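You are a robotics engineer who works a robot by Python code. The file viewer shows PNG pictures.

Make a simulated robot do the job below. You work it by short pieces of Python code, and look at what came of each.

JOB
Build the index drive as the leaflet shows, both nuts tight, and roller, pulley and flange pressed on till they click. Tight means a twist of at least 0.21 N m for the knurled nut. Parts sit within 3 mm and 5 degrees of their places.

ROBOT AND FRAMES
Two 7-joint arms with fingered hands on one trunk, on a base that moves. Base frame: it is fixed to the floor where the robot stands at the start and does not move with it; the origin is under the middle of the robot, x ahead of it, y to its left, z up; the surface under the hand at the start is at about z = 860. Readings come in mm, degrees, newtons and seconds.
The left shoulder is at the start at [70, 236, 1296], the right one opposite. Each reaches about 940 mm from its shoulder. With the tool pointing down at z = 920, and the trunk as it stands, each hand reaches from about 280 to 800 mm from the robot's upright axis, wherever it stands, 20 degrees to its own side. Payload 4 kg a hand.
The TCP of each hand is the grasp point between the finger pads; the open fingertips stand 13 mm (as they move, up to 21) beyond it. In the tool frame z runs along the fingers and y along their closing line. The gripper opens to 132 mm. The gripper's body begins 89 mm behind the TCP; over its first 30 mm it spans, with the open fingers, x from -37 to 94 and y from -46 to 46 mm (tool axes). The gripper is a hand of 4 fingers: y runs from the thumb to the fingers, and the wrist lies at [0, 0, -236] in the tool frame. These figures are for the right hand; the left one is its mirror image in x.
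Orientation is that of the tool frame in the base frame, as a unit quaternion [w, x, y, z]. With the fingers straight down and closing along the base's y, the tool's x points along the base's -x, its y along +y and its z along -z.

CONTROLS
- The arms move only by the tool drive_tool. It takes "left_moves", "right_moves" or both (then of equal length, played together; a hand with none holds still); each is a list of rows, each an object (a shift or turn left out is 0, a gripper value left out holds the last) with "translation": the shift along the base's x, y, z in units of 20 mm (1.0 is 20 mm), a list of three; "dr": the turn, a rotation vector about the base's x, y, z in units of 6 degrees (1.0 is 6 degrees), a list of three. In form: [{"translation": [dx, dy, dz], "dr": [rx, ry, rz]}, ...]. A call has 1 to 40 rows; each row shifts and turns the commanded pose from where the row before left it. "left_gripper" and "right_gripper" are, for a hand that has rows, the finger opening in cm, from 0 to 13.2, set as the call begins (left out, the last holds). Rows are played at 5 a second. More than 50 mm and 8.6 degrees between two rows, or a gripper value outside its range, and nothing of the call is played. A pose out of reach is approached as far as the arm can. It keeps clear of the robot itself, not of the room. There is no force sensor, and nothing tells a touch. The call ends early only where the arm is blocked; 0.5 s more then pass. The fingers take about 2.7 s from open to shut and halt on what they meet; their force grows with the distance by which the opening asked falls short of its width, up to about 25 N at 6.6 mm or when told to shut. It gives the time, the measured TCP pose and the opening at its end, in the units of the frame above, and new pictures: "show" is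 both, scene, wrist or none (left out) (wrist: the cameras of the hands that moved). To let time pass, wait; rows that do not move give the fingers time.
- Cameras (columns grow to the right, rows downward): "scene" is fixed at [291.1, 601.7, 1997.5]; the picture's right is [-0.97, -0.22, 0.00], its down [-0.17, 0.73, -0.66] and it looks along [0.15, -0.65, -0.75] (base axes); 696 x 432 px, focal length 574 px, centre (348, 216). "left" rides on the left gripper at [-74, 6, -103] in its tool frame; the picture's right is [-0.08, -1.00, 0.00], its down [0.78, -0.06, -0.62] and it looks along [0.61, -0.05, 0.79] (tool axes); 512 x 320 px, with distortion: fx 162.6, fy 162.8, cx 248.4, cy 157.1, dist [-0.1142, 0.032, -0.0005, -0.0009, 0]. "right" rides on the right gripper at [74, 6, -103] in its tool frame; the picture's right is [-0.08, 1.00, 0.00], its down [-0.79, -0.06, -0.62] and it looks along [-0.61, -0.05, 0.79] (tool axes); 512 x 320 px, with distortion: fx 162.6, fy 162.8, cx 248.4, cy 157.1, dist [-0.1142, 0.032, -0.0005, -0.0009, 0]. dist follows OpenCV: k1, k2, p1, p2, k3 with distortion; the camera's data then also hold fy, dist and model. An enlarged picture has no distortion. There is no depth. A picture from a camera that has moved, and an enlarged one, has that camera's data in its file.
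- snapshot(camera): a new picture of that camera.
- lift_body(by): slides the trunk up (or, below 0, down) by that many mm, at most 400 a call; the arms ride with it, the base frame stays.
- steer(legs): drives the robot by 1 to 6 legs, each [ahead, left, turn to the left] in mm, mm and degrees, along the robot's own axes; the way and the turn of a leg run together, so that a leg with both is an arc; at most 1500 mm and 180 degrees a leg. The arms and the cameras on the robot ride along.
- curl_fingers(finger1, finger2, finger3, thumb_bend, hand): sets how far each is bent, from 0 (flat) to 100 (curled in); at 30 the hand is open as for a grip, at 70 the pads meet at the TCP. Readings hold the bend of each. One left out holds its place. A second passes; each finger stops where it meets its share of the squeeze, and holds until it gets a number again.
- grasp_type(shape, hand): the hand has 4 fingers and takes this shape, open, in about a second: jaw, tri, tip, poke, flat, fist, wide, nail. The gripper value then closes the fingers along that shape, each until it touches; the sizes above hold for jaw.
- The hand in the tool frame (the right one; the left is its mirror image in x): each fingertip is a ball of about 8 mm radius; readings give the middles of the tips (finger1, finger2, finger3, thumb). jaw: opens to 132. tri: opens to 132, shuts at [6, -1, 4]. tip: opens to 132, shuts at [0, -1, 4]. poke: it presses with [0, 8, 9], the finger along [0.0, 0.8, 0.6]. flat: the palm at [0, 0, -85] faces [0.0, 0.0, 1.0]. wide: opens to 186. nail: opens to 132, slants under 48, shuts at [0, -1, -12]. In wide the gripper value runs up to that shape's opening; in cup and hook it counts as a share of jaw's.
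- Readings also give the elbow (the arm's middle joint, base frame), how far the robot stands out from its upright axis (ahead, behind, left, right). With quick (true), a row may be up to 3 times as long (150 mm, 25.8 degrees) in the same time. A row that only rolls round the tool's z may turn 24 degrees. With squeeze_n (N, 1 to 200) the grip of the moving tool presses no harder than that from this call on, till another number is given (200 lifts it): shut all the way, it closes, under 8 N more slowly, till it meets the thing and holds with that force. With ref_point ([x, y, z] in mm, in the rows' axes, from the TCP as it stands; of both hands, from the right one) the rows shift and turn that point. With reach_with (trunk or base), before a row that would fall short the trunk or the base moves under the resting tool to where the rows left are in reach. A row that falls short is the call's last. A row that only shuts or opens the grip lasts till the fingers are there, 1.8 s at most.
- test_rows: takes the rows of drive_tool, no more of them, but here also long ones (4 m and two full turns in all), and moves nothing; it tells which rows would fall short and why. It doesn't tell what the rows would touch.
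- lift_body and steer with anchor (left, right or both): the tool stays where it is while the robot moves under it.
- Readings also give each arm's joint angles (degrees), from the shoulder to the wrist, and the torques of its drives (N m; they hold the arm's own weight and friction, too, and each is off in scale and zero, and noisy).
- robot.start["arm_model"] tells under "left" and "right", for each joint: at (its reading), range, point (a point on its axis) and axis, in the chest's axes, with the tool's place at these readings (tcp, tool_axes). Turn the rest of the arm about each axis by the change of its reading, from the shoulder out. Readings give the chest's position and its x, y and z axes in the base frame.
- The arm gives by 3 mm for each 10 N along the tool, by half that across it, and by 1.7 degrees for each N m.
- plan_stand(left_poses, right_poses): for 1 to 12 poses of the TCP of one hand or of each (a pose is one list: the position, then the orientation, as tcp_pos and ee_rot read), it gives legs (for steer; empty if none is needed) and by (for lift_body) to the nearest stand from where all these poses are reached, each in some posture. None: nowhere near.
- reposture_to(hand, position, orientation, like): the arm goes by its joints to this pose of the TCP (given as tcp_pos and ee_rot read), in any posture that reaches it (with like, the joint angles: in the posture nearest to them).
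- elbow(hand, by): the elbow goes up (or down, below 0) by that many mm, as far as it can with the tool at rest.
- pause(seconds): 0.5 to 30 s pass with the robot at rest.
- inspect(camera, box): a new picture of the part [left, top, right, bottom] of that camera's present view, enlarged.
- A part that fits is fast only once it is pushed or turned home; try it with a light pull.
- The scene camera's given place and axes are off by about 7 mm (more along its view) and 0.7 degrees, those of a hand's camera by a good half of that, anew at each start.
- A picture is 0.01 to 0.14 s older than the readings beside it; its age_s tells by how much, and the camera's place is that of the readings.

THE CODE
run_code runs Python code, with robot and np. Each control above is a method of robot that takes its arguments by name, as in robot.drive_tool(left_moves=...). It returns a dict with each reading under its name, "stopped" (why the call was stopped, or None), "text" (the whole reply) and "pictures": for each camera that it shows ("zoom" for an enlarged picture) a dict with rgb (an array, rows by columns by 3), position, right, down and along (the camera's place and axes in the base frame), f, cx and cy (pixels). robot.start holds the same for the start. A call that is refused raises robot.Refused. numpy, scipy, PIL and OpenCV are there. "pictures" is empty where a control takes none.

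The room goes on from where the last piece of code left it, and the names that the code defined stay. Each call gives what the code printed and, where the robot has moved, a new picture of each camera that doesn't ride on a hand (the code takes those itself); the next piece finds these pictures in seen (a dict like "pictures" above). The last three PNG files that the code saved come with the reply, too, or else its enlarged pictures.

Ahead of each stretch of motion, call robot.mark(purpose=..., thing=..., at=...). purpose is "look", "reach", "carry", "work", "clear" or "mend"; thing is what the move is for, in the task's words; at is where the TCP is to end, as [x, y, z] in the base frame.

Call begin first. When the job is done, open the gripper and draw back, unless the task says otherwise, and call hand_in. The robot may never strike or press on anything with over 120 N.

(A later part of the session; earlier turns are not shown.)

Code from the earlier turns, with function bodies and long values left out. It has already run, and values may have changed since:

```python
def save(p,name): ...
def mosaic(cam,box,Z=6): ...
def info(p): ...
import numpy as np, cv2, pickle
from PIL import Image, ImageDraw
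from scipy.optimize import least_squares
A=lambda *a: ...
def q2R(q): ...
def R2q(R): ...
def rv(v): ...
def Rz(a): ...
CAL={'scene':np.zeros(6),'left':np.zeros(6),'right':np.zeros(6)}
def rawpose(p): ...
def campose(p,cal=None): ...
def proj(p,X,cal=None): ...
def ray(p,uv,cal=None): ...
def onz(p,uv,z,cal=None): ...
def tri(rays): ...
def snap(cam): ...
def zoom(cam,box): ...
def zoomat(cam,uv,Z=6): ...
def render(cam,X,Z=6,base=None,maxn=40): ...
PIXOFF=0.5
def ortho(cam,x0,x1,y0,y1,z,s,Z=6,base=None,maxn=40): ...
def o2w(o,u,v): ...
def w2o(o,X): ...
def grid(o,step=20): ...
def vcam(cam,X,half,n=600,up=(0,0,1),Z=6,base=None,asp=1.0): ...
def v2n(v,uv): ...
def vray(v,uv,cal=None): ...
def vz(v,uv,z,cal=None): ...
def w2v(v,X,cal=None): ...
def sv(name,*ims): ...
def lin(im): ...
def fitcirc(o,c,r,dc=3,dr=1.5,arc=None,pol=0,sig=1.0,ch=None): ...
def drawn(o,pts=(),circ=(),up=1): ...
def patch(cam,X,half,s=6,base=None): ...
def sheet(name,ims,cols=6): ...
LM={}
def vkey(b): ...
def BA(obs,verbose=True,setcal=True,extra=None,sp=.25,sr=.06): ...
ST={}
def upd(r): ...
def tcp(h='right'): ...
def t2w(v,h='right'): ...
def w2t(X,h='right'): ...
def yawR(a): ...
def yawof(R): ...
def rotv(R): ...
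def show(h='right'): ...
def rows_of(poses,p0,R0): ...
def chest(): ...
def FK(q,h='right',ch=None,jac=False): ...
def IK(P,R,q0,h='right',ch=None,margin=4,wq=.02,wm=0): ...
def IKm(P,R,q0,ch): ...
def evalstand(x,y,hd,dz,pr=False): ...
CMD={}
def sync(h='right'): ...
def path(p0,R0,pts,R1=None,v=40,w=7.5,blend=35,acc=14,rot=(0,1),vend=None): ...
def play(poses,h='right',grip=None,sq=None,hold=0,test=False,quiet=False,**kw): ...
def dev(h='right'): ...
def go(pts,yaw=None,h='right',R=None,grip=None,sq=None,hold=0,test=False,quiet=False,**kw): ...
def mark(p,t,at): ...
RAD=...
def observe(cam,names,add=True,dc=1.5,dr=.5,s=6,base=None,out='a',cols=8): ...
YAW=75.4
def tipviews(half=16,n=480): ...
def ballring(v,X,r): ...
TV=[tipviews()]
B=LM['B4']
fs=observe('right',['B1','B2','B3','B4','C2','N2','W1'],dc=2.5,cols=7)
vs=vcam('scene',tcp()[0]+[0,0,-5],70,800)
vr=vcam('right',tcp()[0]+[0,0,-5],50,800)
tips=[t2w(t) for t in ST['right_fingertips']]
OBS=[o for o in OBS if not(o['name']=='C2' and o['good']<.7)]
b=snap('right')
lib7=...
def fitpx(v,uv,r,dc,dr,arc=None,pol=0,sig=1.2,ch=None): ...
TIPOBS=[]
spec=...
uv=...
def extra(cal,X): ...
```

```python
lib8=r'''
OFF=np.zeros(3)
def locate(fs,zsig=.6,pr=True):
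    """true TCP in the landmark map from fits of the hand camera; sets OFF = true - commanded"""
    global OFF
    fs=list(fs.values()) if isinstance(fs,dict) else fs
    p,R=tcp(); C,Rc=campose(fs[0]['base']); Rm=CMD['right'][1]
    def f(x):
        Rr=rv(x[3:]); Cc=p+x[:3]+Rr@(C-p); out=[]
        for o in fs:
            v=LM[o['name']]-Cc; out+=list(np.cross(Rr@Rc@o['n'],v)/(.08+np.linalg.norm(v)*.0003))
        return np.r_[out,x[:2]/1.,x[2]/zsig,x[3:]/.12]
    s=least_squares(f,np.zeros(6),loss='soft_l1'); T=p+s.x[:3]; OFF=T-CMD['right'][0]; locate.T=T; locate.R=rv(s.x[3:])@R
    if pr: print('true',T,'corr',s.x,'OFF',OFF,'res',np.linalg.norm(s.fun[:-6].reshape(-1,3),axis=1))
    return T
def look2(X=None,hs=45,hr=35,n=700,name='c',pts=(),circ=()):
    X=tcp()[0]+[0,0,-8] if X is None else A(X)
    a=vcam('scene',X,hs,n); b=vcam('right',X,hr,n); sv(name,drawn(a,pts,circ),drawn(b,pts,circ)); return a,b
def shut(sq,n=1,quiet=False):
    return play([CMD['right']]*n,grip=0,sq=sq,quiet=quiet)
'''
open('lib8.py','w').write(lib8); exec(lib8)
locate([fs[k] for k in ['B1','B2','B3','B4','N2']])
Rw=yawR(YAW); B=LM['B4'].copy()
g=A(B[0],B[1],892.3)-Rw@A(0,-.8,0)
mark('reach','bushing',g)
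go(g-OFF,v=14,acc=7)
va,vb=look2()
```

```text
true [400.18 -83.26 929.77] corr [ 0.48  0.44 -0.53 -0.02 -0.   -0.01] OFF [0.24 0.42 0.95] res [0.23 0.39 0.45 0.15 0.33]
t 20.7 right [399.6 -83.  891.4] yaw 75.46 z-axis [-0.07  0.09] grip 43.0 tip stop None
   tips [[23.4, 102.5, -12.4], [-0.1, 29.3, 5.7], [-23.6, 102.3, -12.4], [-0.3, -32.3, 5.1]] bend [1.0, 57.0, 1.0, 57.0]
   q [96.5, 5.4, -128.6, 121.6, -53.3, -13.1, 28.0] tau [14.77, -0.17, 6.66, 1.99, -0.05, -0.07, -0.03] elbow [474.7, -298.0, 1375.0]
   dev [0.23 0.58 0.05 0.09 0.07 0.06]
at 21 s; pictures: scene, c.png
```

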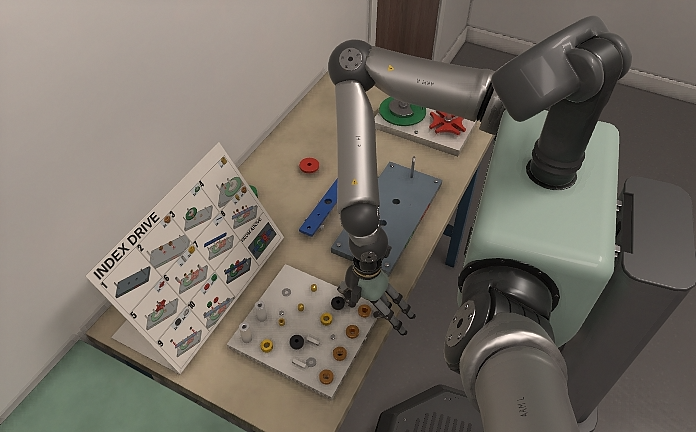

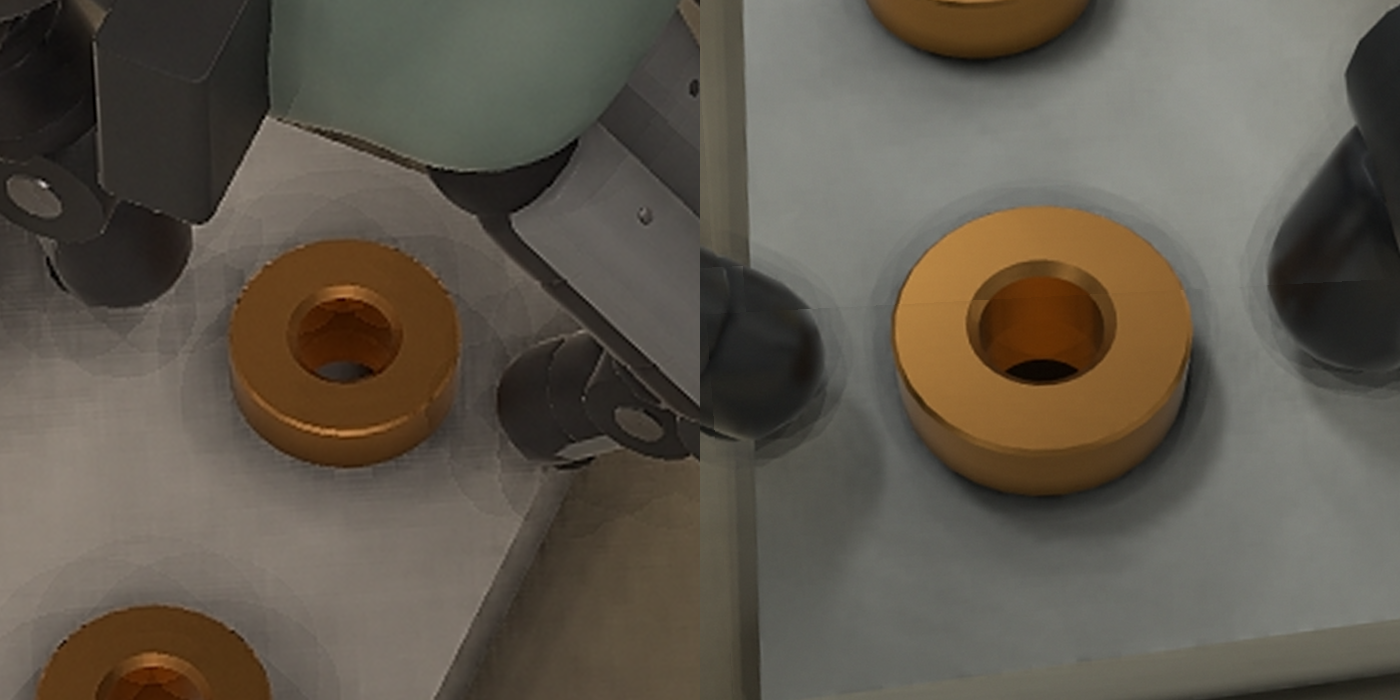

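```python
fs=observe('right',['B2','B3','B4'],dc=1.5,s=8); locate(fs)
shut(12)
def held(z_t,r,xy=(0,-.8),dc=1.5,dr=.5,arc=None,s=8,half=None,cam='right',pol=0,ch=None,base=None):
    X=t2w([xy[0],xy[1],z_t]); o=patch(cam,X,half or r+7,s,base); f=fitcirc(o,X,r,dc,dr,arc,pol,ch=ch); f['o']=o; f['t']=w2t(f['P'])
    print('held',cam,'tool',f['t'],'world',f['P'],'r %.2f q %.2f good %.2f'%(f['r'],f['q'],f['good'])); return f
zt=locate.T[2]-LM['B4'][2]; print(zt)
f0=held(zt,14.6); f0b=held(zt,7.3)
mark('carry','bushing',LM['H1']+[0,0,32])
go(CMD['right'][0]+[0,0,22],v=12,acc=8)
f1=held(zt,14.6); f1b=held(zt,7.3)
sv('b',drawn(f0['o'],up=2),drawn(f1['o'],up=2))
va,vb=look2()
```

```text
B2 right [429.81  34.43 885.88] d [-1.14  2.07] r 14.93 q 0.04 good 0.78
B3 right [414.69 -23.4  885.79] d [-0.97  2.04] r 14.87 q 0.03 good 0.92
B4 right [399.78 -81.37 885.77] d [-0.61  1.99] r 15.02 q 0.06 good 0.57
true [400.29 -84.95 891.35] corr [ 0.69 -1.95 -0.05  0.02 -0.01 -0.2 ] OFF [ 0.93 -1.37 -0.  ] res [0.25 0.53 0.64]
t 22.4 right [398.9 -85.1 894.5] yaw 75.46 z-axis [0.09 0.07] grip 22.8 tip stop None
   tips [[22.9, 90.5, -3.1], [0.0, 15.2, 2.6], [-22.9, 91.1, -3.3], [-0.7, -15.8, 1.1]] bend [14.0, 66.0, 14.0, 64.0]
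   q [96.8, 5.5, -128.3, 121.9, -53.5, -12.9, 28.2] tau [13.91, 0.51, 5.12, 0.12, -0.18, -0.63, -0.03] elbow [474.3, -300.7, 1378.9]
   dev [-0.47 -1.52  3.15  0.07 -0.09  0.06]
5.579728359214414
held right tool [-1.43 -0.04  5.58] world [399.3  -83.72 888.92] r 14.36 q 0.03 good 0.78
held right tool [-1.77 -0.15  5.58] world [399.49 -83.42 888.92] r 7.19 q 0.01 good 0.83
t 24.5 right [400.2 -83.  913.4] yaw 75.46 z-axis [-0.07  0.09] grip 0.2 tip stop None
   tips [[23.4, 101.6, -11.8], [-0.3, 4.6, 6.2], [-22.3, 102.4, -11.2], [0.0, -7.9, 3.5]] bend [1.0, 71.0, 1.0, 70.0]
   q [99.1, 6.3, -126.4, 124.2, -54.9, -11.2, 29.8] tau [14.89, -0.81, 6.57, 1.98, -0.01, 0.05, -0.04] elbow [470.4, -306.5, 1393.6]
   dev [0.83 0.58 0.05 0.09 0.07 0.06]
held right tool [-1.34  0.63  5.58] world [399.92 -81.54 907.82] r 15.03 q 0.10 good 0.57
held right tool [-1.39  0.37  5.58] world [400.18 -81.55 907.82] r 7.29 q 0.08 good 0.72
at 25 s; pictures: scene, a.png, b.png, c.png
```

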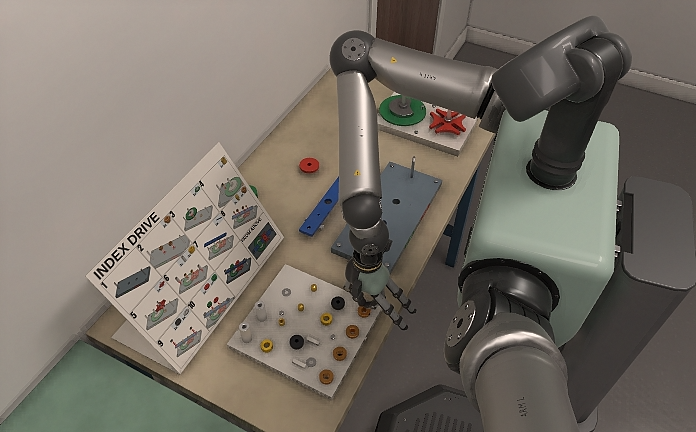

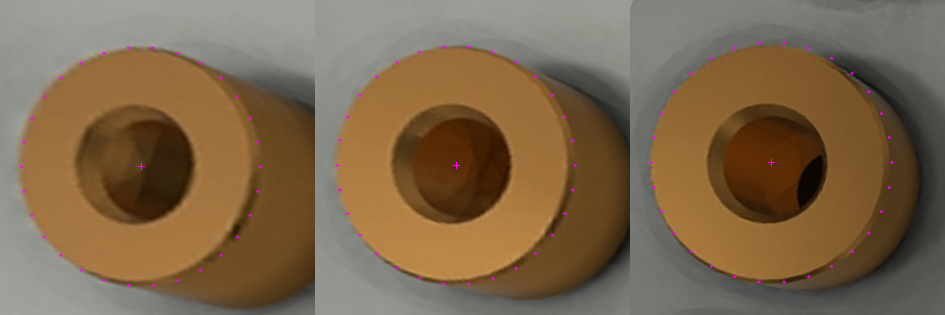

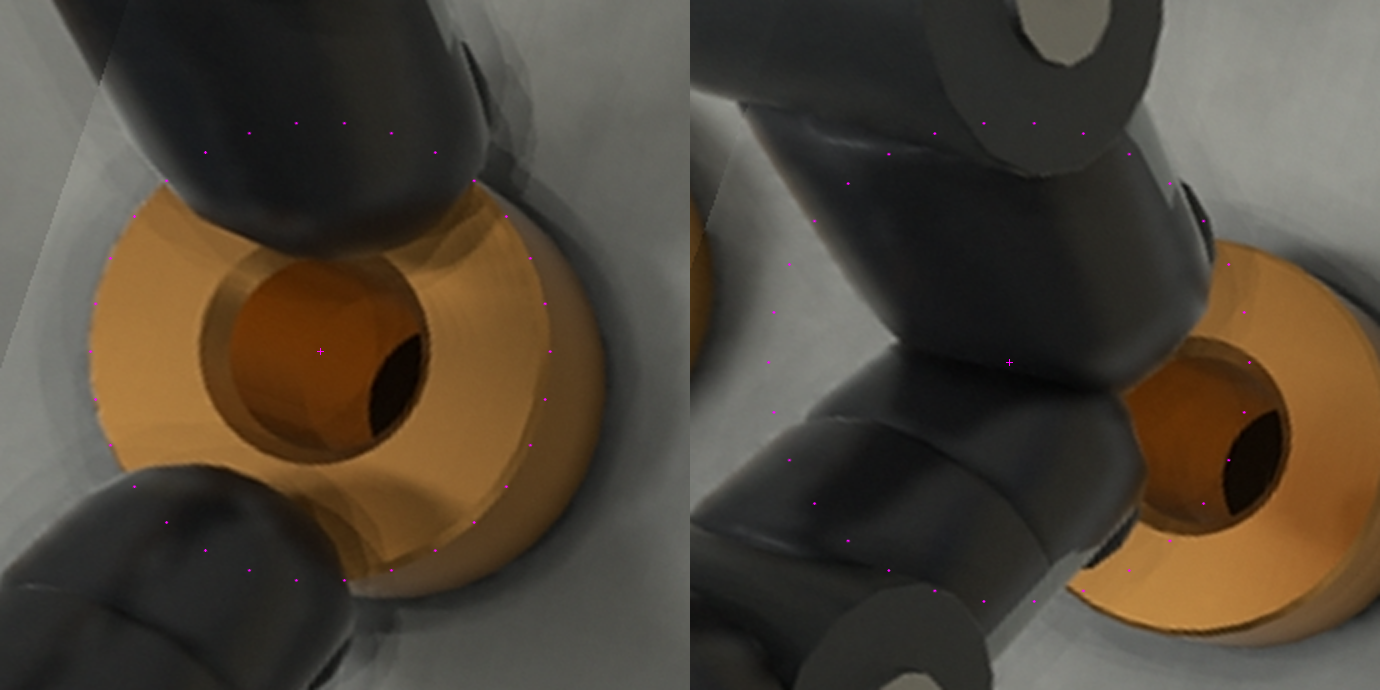

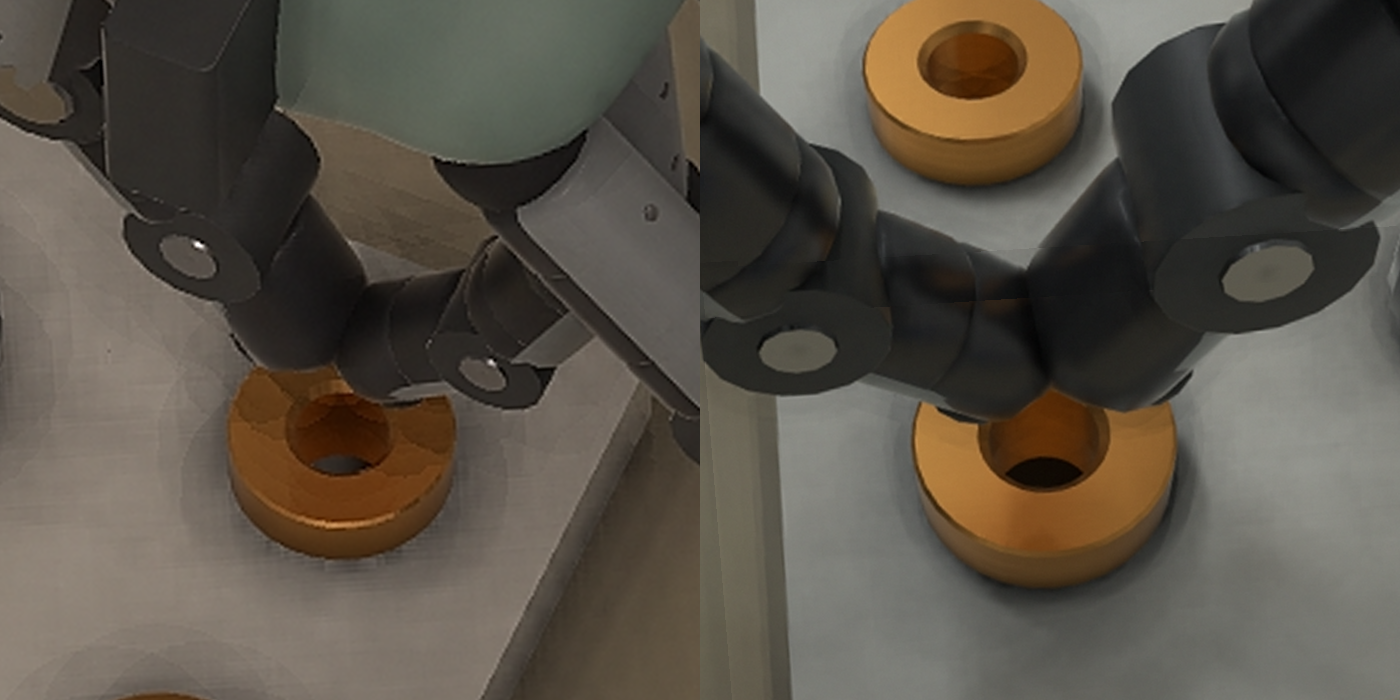

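```python
OBS=OBS[:-3]
p=CMD['right'][0].copy(); mark('mend','bushing',[p[0],p[1],925])
go([p[0],p[1],925],v=12,quiet=True)
r=upd(robot.grasp_type(shape='nail',hand='right')); show()
go([p[0],p[1],912],grip=40,sq=5,v=3,acc=3,hold=6)
TV.append(tipviews(20))
sheet('b',[drawn(v,pts=[v['X']]) for v in TV[-1]],4)
va,vb=look2(tcp()[0]+[0,0,0],50,42,800)
```

```text
t 26.4 right [399.5 -83.4 924.9] yaw 75.46 z-axis [-0.07  0.09] grip 131.8 nail stop None
   tips [[23.2, 96.9, -6.3], [-0.5, 69.8, 6.9], [-23.7, 98.3, -8.2], [0.0, -68.0, 6.9]] bend [6.0, 32.0, 5.0, 32.0]
   q [100.5, 6.8, -125.3, 125.3, -55.6, -10.0, 30.7] tau [14.78, -0.49, 6.55, 1.22, -0.08, -0.06, -0.05] elbow [470.6, -307.3, 1400.3]
t 29.1 right [399.8 -83.9 911.3] yaw 75.46 z-axis [-0.07  0.09] grip 40.5 nail stop None
   tips [[22.5, 101.8, -11.7], [0.2, 26.8, -10.4], [-22.4, 103.3, -13.4], [0.3, -32.6, -11.6]] bend [1.0, 62.0, 0.0, 42.0]
   q [98.7, 6.5, -126.5, 124.0, -55.0, -11.5, 29.6] tau [15.27, -0.16, 6.72, 2.0, -0.02, -0.06, -0.07] elbow [475.5, -302.4, 1391.5]
   dev [ 0.43 -0.32 -0.7   0.09  0.07  0.06]
at 29 s; pictures: scene, b.png, c.png
```

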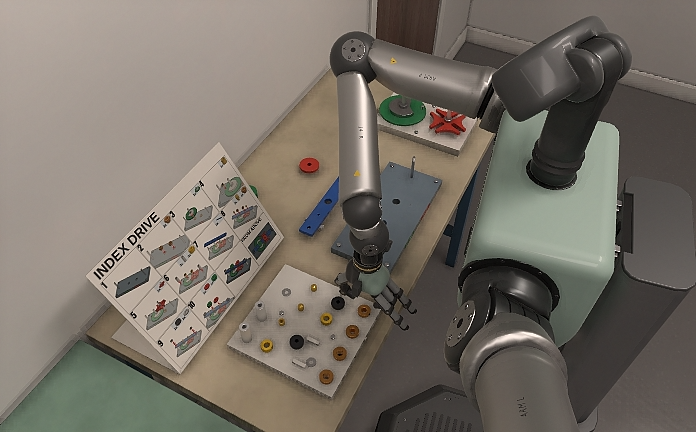

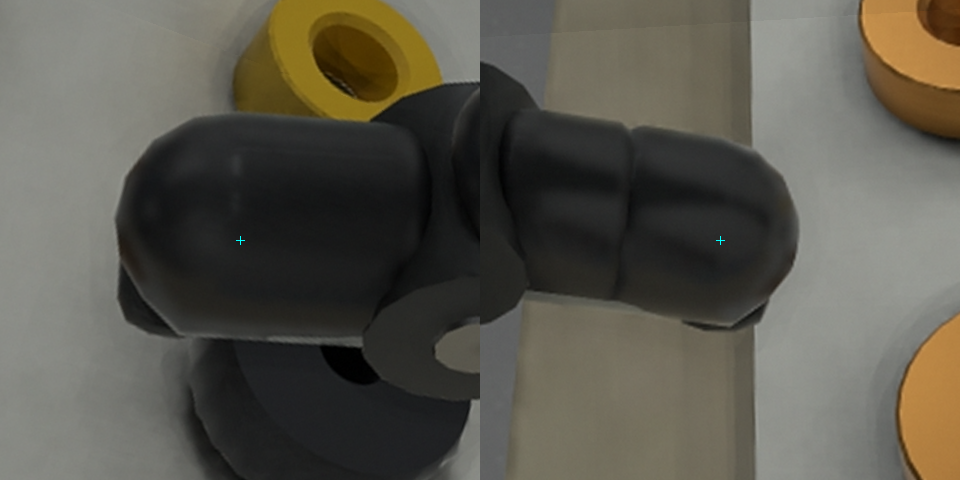

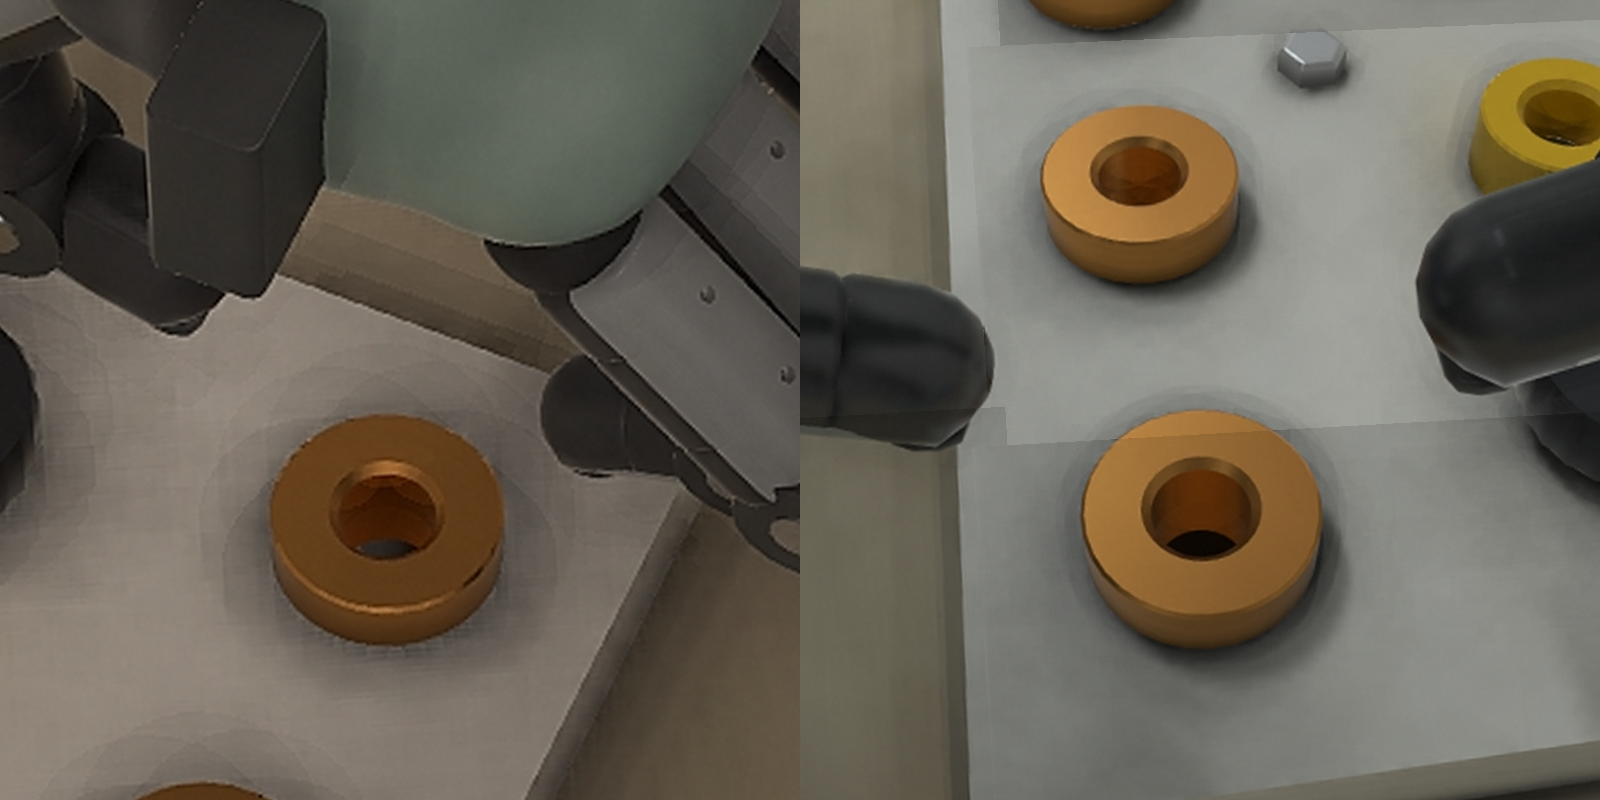

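```python
def profile(x=0,s=7,y0=-90,y1=115,z0=-70,z1=20):
    ys=y0+(np.arange(int((y1-y0)*s))+.5)/s; zs=z0+(np.arange(int((z1-z0)*s))+.5)/s
    X=t2w(np.stack(np.broadcast_arrays(np.array(float(x)),ys[None,:],zs[:,None]),-1)); im,_=render('right',X)
    im=np.clip((im/255.)**.7*255,0,255).astype(np.uint8); im=Image.fromarray(im); d=ImageDraw.Draw(im)
    for y in range(-90,115,10): d.line([(y-y0)*s,0,(y-y0)*s,im.size[1]],fill=(0,160,160)); d.text(((y-y0)*s+2,2),str(y),fill=(255,0,0))
    for z in range(z0,z1,10): d.line([0,(z-z0)*s,im.size[0],(z-z0)*s],fill=(0,160,160)); d.text((2,(z-z0)*s+2),str(z),fill=(255,0,0))
    return np.array(im)
sv('a',profile(0)); sv('b',profile(11))
oT=ortho('scene',370,700,-190,140,878,3.2); grid(oT).save('c.png')
```

```text
at 29 s; pictures: a.png, b.png, c.png
```

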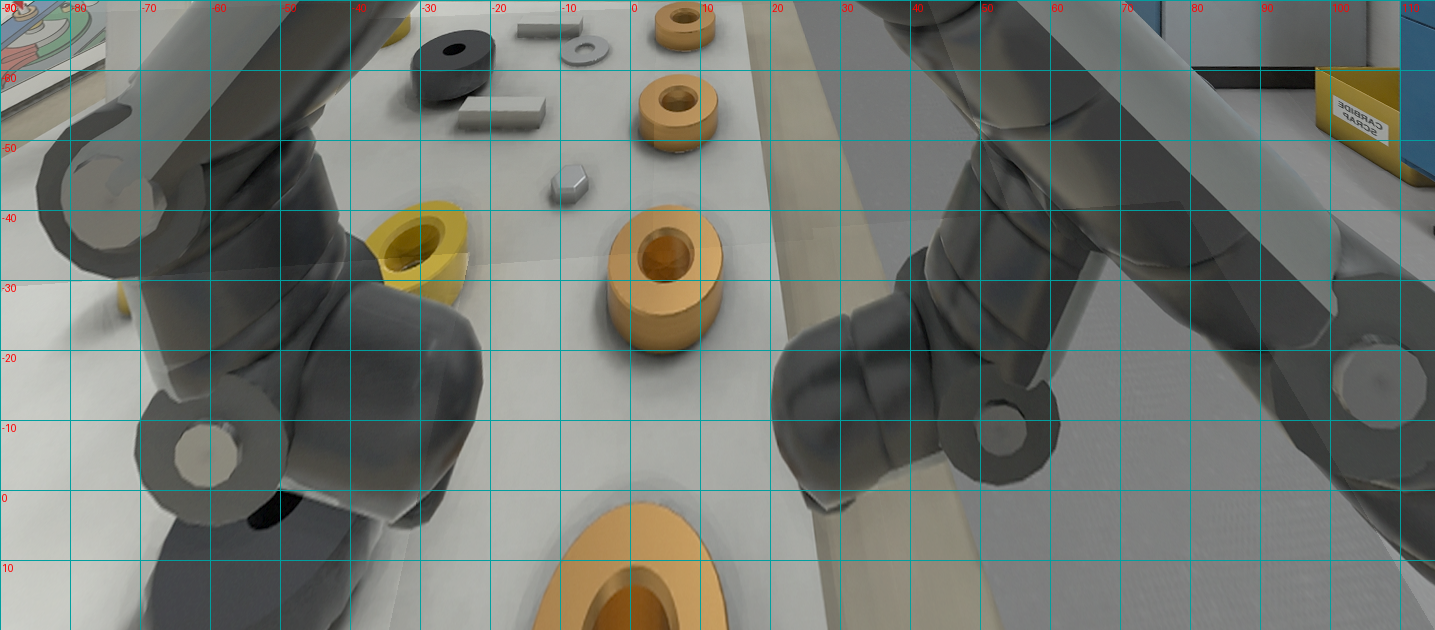

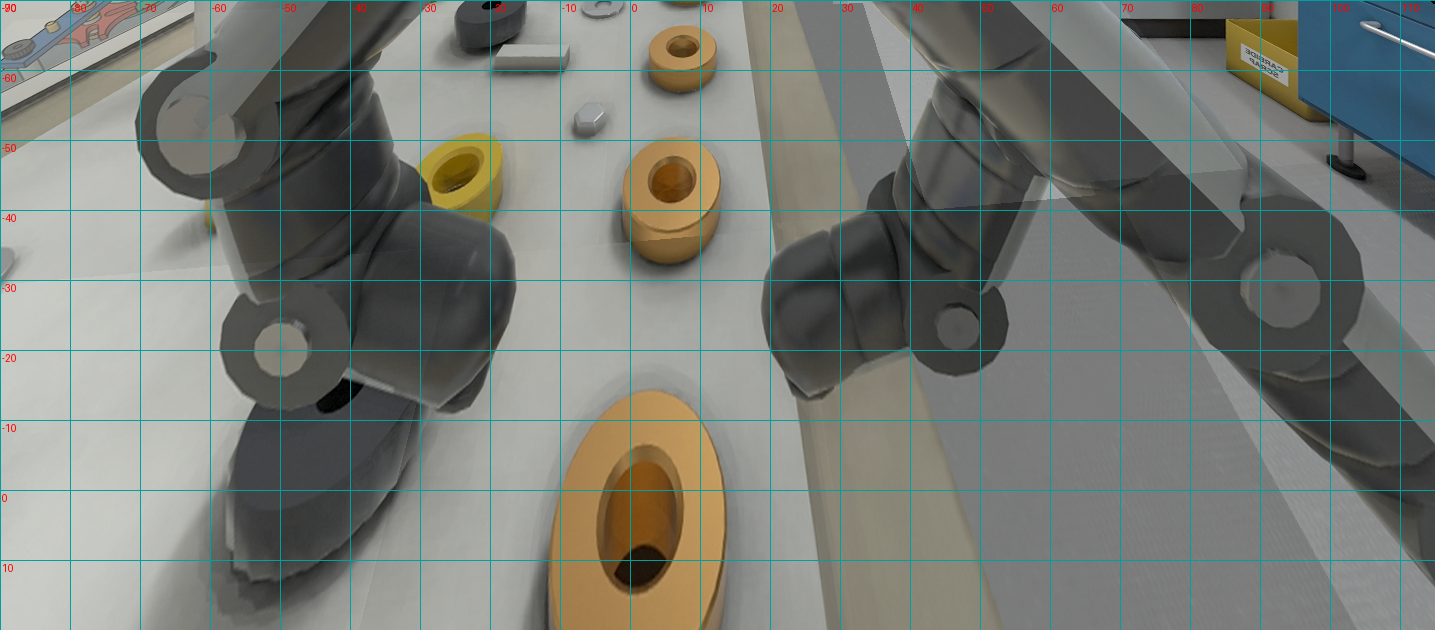

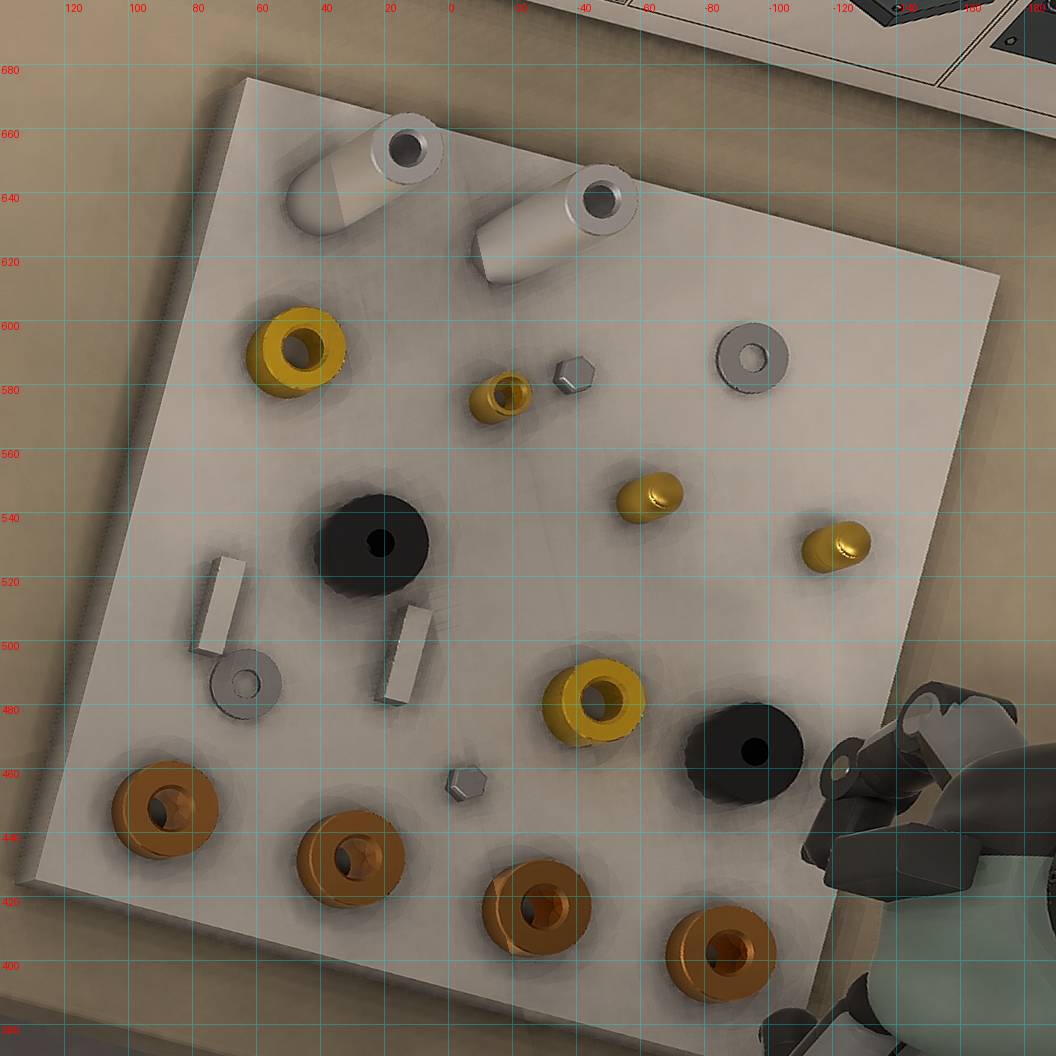

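```python
RAD.update({k:7.25 for k in ('b1','b2','b3','b4')})
for k in '1234': LM['b'+k]=LM['B'+k].copy()
# bore-chamfer circles, free of the flange's edge bias
fsS=observe('scene',['b1','b2','b3','b4'],dc=1,dr=.4,s=10,out='a'); fs=observe('right',['b1','b2','b3','b4'],dc=2,dr=.4,s=10,out='b')
for k in fs: 
    print(k,tri([vray(fs[k]['o'],fs[k]['uv']),vray(fsS[k]['o'],fsS[k]['uv'])]))
```

```text
b1 scene [446.2   89.97 885.76] d [ 0.01 -0.29] r 7.43 q 0.02 good 0.86
b2 scene [430.94  32.1  885.88] d [-0.02 -0.26] r 7.43 q 0.03 good 0.88
b3 scene [415.68 -25.87 885.79] d [ 0.03 -0.42] r 7.44 q 0.04 good 0.95
b4 scene [401.36 -83.28 885.77] d [0.98 0.08] r 7.43 q 0.03 good 0.93
b1 right [445.33  89.87 885.76] d [-0.87 -0.4 ] r 7.27 q 0.04 good 0.92
b2 right [430.17  32.29 885.88] d [-0.78 -0.06] r 7.28 q 0.04 good 1.00
b3 right [414.92 -25.05 885.79] d [-0.73  0.4 ] r 7.34 q 0.03 good 1.00
b4 right [400.68 -82.09 885.77] d [0.3  1.28] r 7.39 q 0.01 good 1.00
b1 (array([445.81,  90.06, 885.7 ]), [0.41058176313225764, 0.4105817631321254])
b2 (array([430.55,  32.24, 885.95]), [0.38567170624432806, 0.38567170624421626])
b3 (array([415.2 , -25.49, 886.26]), [0.4265212984999609, 0.42652129849992204])
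b4 (array([400.87, -82.61, 886.72]), [0.4014872922778114, 0.4014872922778194])
at 29 s; pictures: a.png, b.png
```

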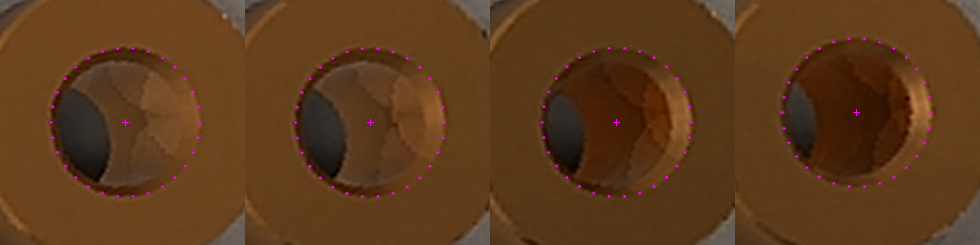

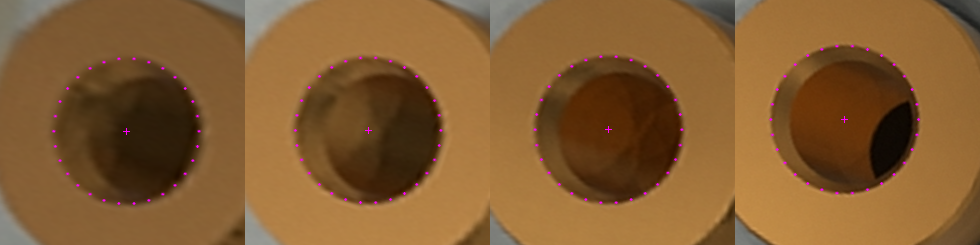

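```python
for k in fsS: LM[k]=fsS[k]['P'].copy()
locate(fs)
TRAY=877.6
Rw=yawR(52); B=LM['b4']; g=A(B[0],B[1],TRAY-2.6)-Rw@A(0,-.5,0)
mark('reach','bushing',g)
go([g-OFF+[0,0,20],g-OFF],yaw=52,grip=38,v=9,acc=6,rot=(0,.45),blend=5)
va,vb=look2(tcp()[0]+[0,0,8],45,38,800)
fs=observe('right',['b4','b3'],dc=2,dr=.4,s=10,add=False); locate(fs)
```

```text
true [400.33 -85.4  911.89] corr [ 0.53 -1.5   0.59  0.08 -0.02  0.05] OFF [ 0.96 -1.82 -0.11] res [0.05 0.8  0.31 0.37]
t 31.2 right [400.7 -81.1 875.6] yaw 51.95 z-axis [-0.1  -0.05] grip 38.4 nail stop None
   tips [[22.8, 103.5, -11.8], [0.2, 26.8, -10.4], [-22.5, 100.3, -11.1], [-0.3, -29.1, -12.3]] bend [1.0, 63.0, 2.0, 44.0]
   q [92.4, 6.0, -127.4, 119.2, -55.5, -15.0, 49.7] tau [15.12, -1.69, 6.58, 1.62, -0.14, 0.08, 0.06] elbow [471.9, -302.2, 1350.2]
   dev [ 0.7   0.06  0.49 -0.05  0.1  -0.05]
b4 right [400.38 -81.03 885.77] d [-0.99  2.25] r 7.46 q 0.01 good 0.88
b3 right [414.66 -23.61 885.79] d [-1.02  2.26] r 7.41 q 0.03 good 1.00
true [401.71 -83.31 875.56] corr [ 1.01 -2.21 -0.04  0.01  0.   -0.01] OFF [ 1.71 -2.16  0.45] res [0.09 0.12]
at 31 s; pictures: scene, c.png, a.png
```

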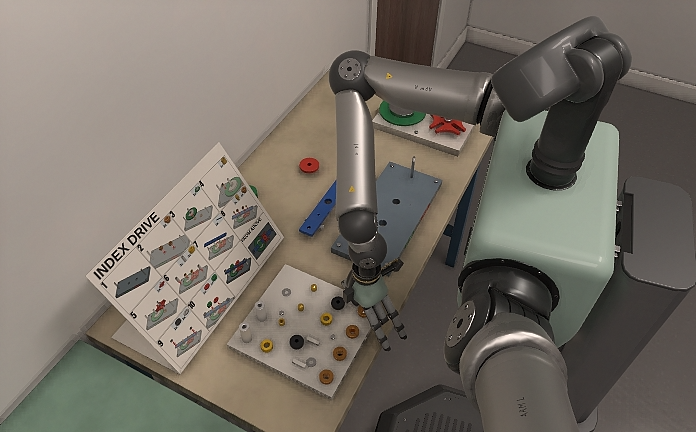

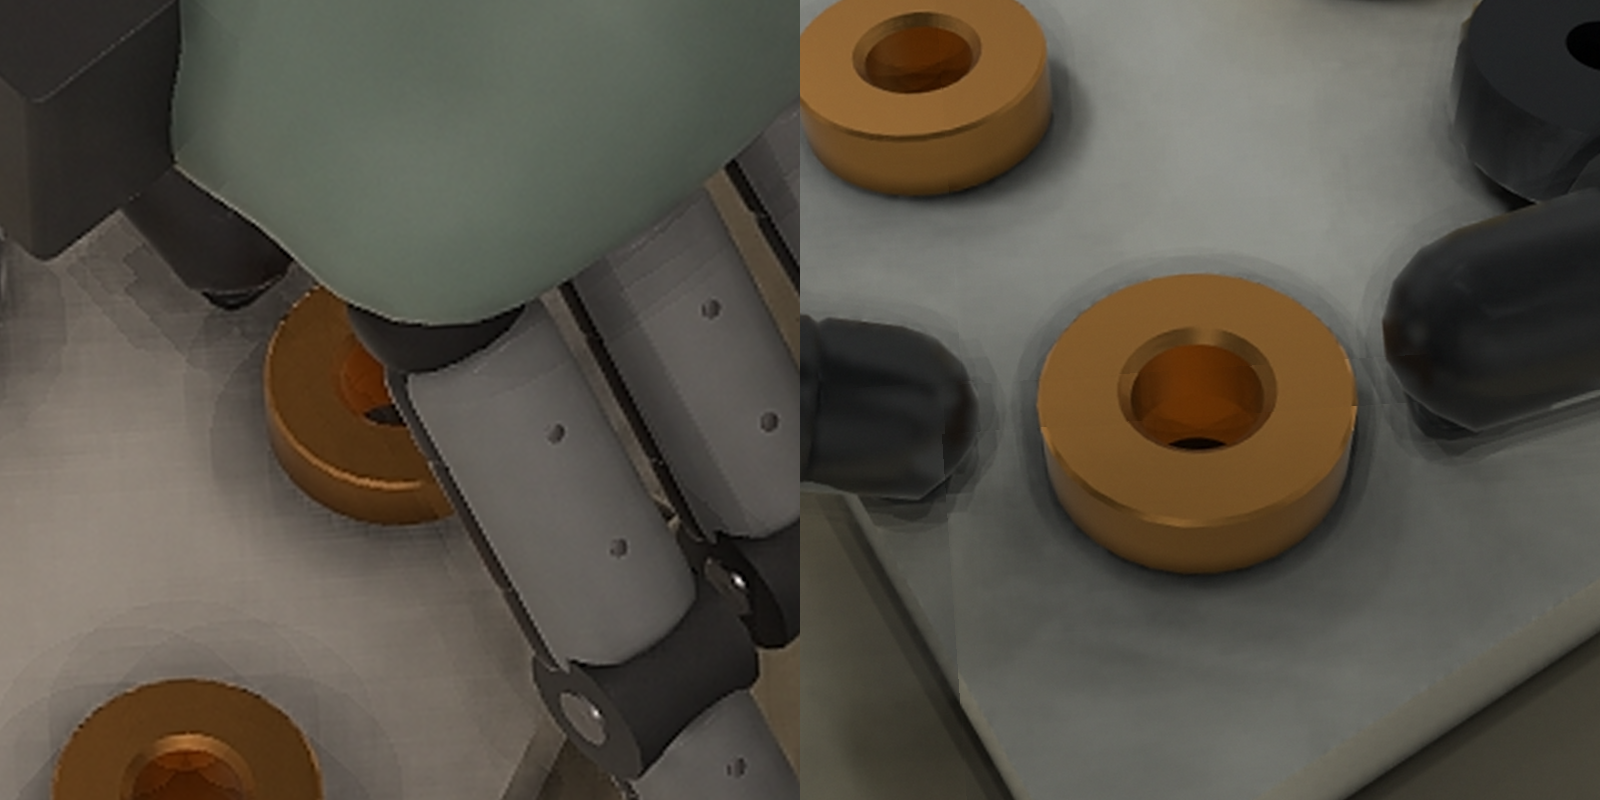

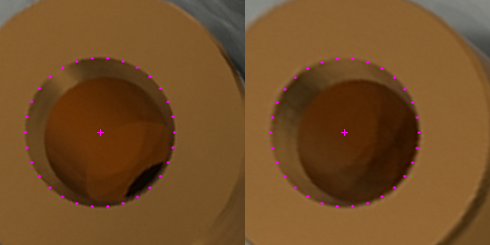

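```python
go(CMD['right'][0]+[0,0,-1.2],v=3)
shut(5)
va,vb=look2(tcp()[0]+[0,0,8],45,38,800)
```

```text
t 31.8 right [399.8 -81.3 874.2] yaw 51.95 z-axis [-0.1  -0.05] grip 38.4 nail stop None
   tips [[22.8, 103.5, -11.8], [0.2, 26.8, -10.4], [-22.5, 100.3, -11.1], [-0.3, -29.1, -12.3]] bend [1.0, 63.0, 2.0, 44.0]
   q [92.3, 6.1, -127.5, 119.1, -55.4, -15.1, 49.5] tau [14.55, 0.13, 6.84, 2.32, 0.07, 0.07, -0.02] elbow [473.4, -304.8, 1351.0]
   dev [-0.2  -0.14  0.29 -0.05  0.1  -0.05]
t 33.3 right [399.7 -81.4 874.3] yaw 51.95 z-axis [-0.1  -0.05] grip 25.6 nail stop None
   tips [[23.3, 92.6, -4.7], [-0.2, 19.5, -10.8], [-22.3, 93.7, -3.6], [-0.6, -24.7, -12.9]] bend [11.0, 69.0, 11.0, 50.0]
   q [92.3, 6.1, -127.5, 119.2, -55.5, -15.2, 49.5] tau [15.46, -0.74, 6.16, 2.41, -0.09, 0.01, -0.03] elbow [473.4, -304.8, 1351.0]
   dev [-0.3  -0.24  0.39 -0.05  0.1  -0.05]
at 33 s; pictures: scene, c.png
```

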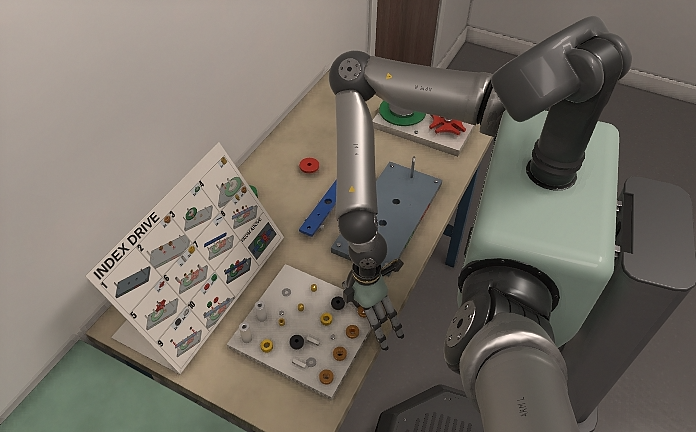

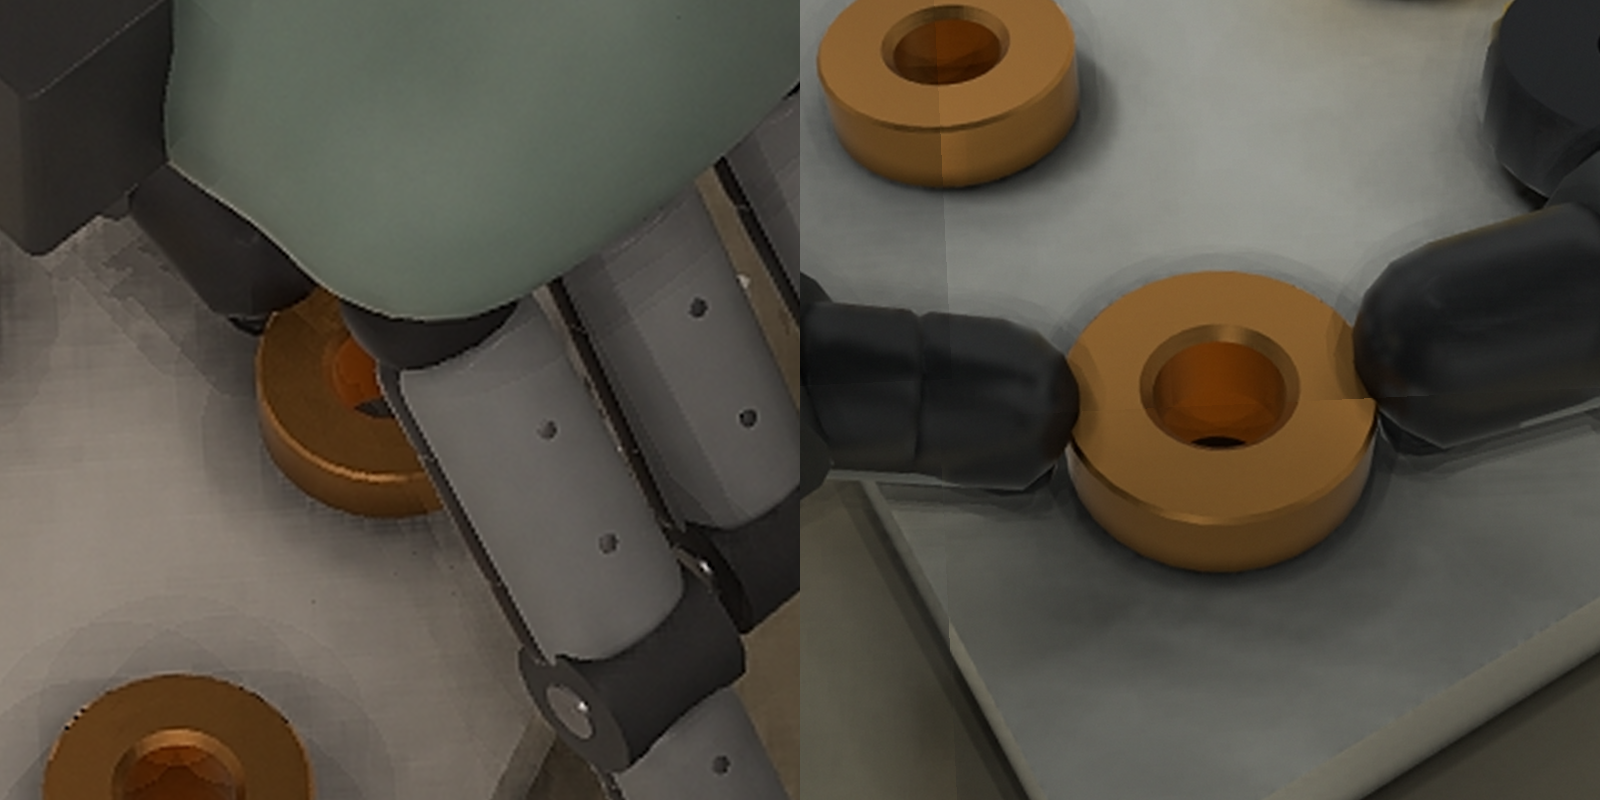

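```python
f0=held(-11,7.43,dc=2.5,half=20)
mark('carry','bushing',LM['H1']+[0,0,15])
go(CMD['right'][0]+[0,0,20],v=7,acc=6)
f1=held(-11,7.43,dc=2.5,half=20)
sv('b',drawn(f0['o'],up=2),drawn(f1['o'],up=2))
va,vb=look2(tcp()[0]+[0,0,5],45,38,800)
```

```text
held right tool [  0.85  -1.69 -11.  ] world [400.53 -83.1  885.3 ] r 7.45 q 0.02 good 0.96
t 34.6 right [400.6 -80.6 894.1] yaw 51.95 z-axis [-0.1  -0.05] grip 23.4 nail stop None
   tips [[22.7, 82.1, 1.6], [0.1, 17.3, -11.4], [-23.6, 81.6, 1.1], [0.3, -22.9, -12.7]] bend [21.0, 70.0, 23.0, 51.0]
   q [94.3, 6.3, -126.5, 120.9, -56.0, -13.8, 50.9] tau [15.79, -0.49, 6.28, 2.32, 0.04, -0.1, -0.12] elbow [475.1, -303.6, 1364.0]
   dev [ 0.6   0.56  0.19 -0.05  0.1  -0.05]
held right tool [ -2.29   0.47 -11.  ] world [401.66 -78.49 905.1 ] r 7.91 q 0.08 good 0.48
at 35 s; pictures: scene, b.png, c.png
```

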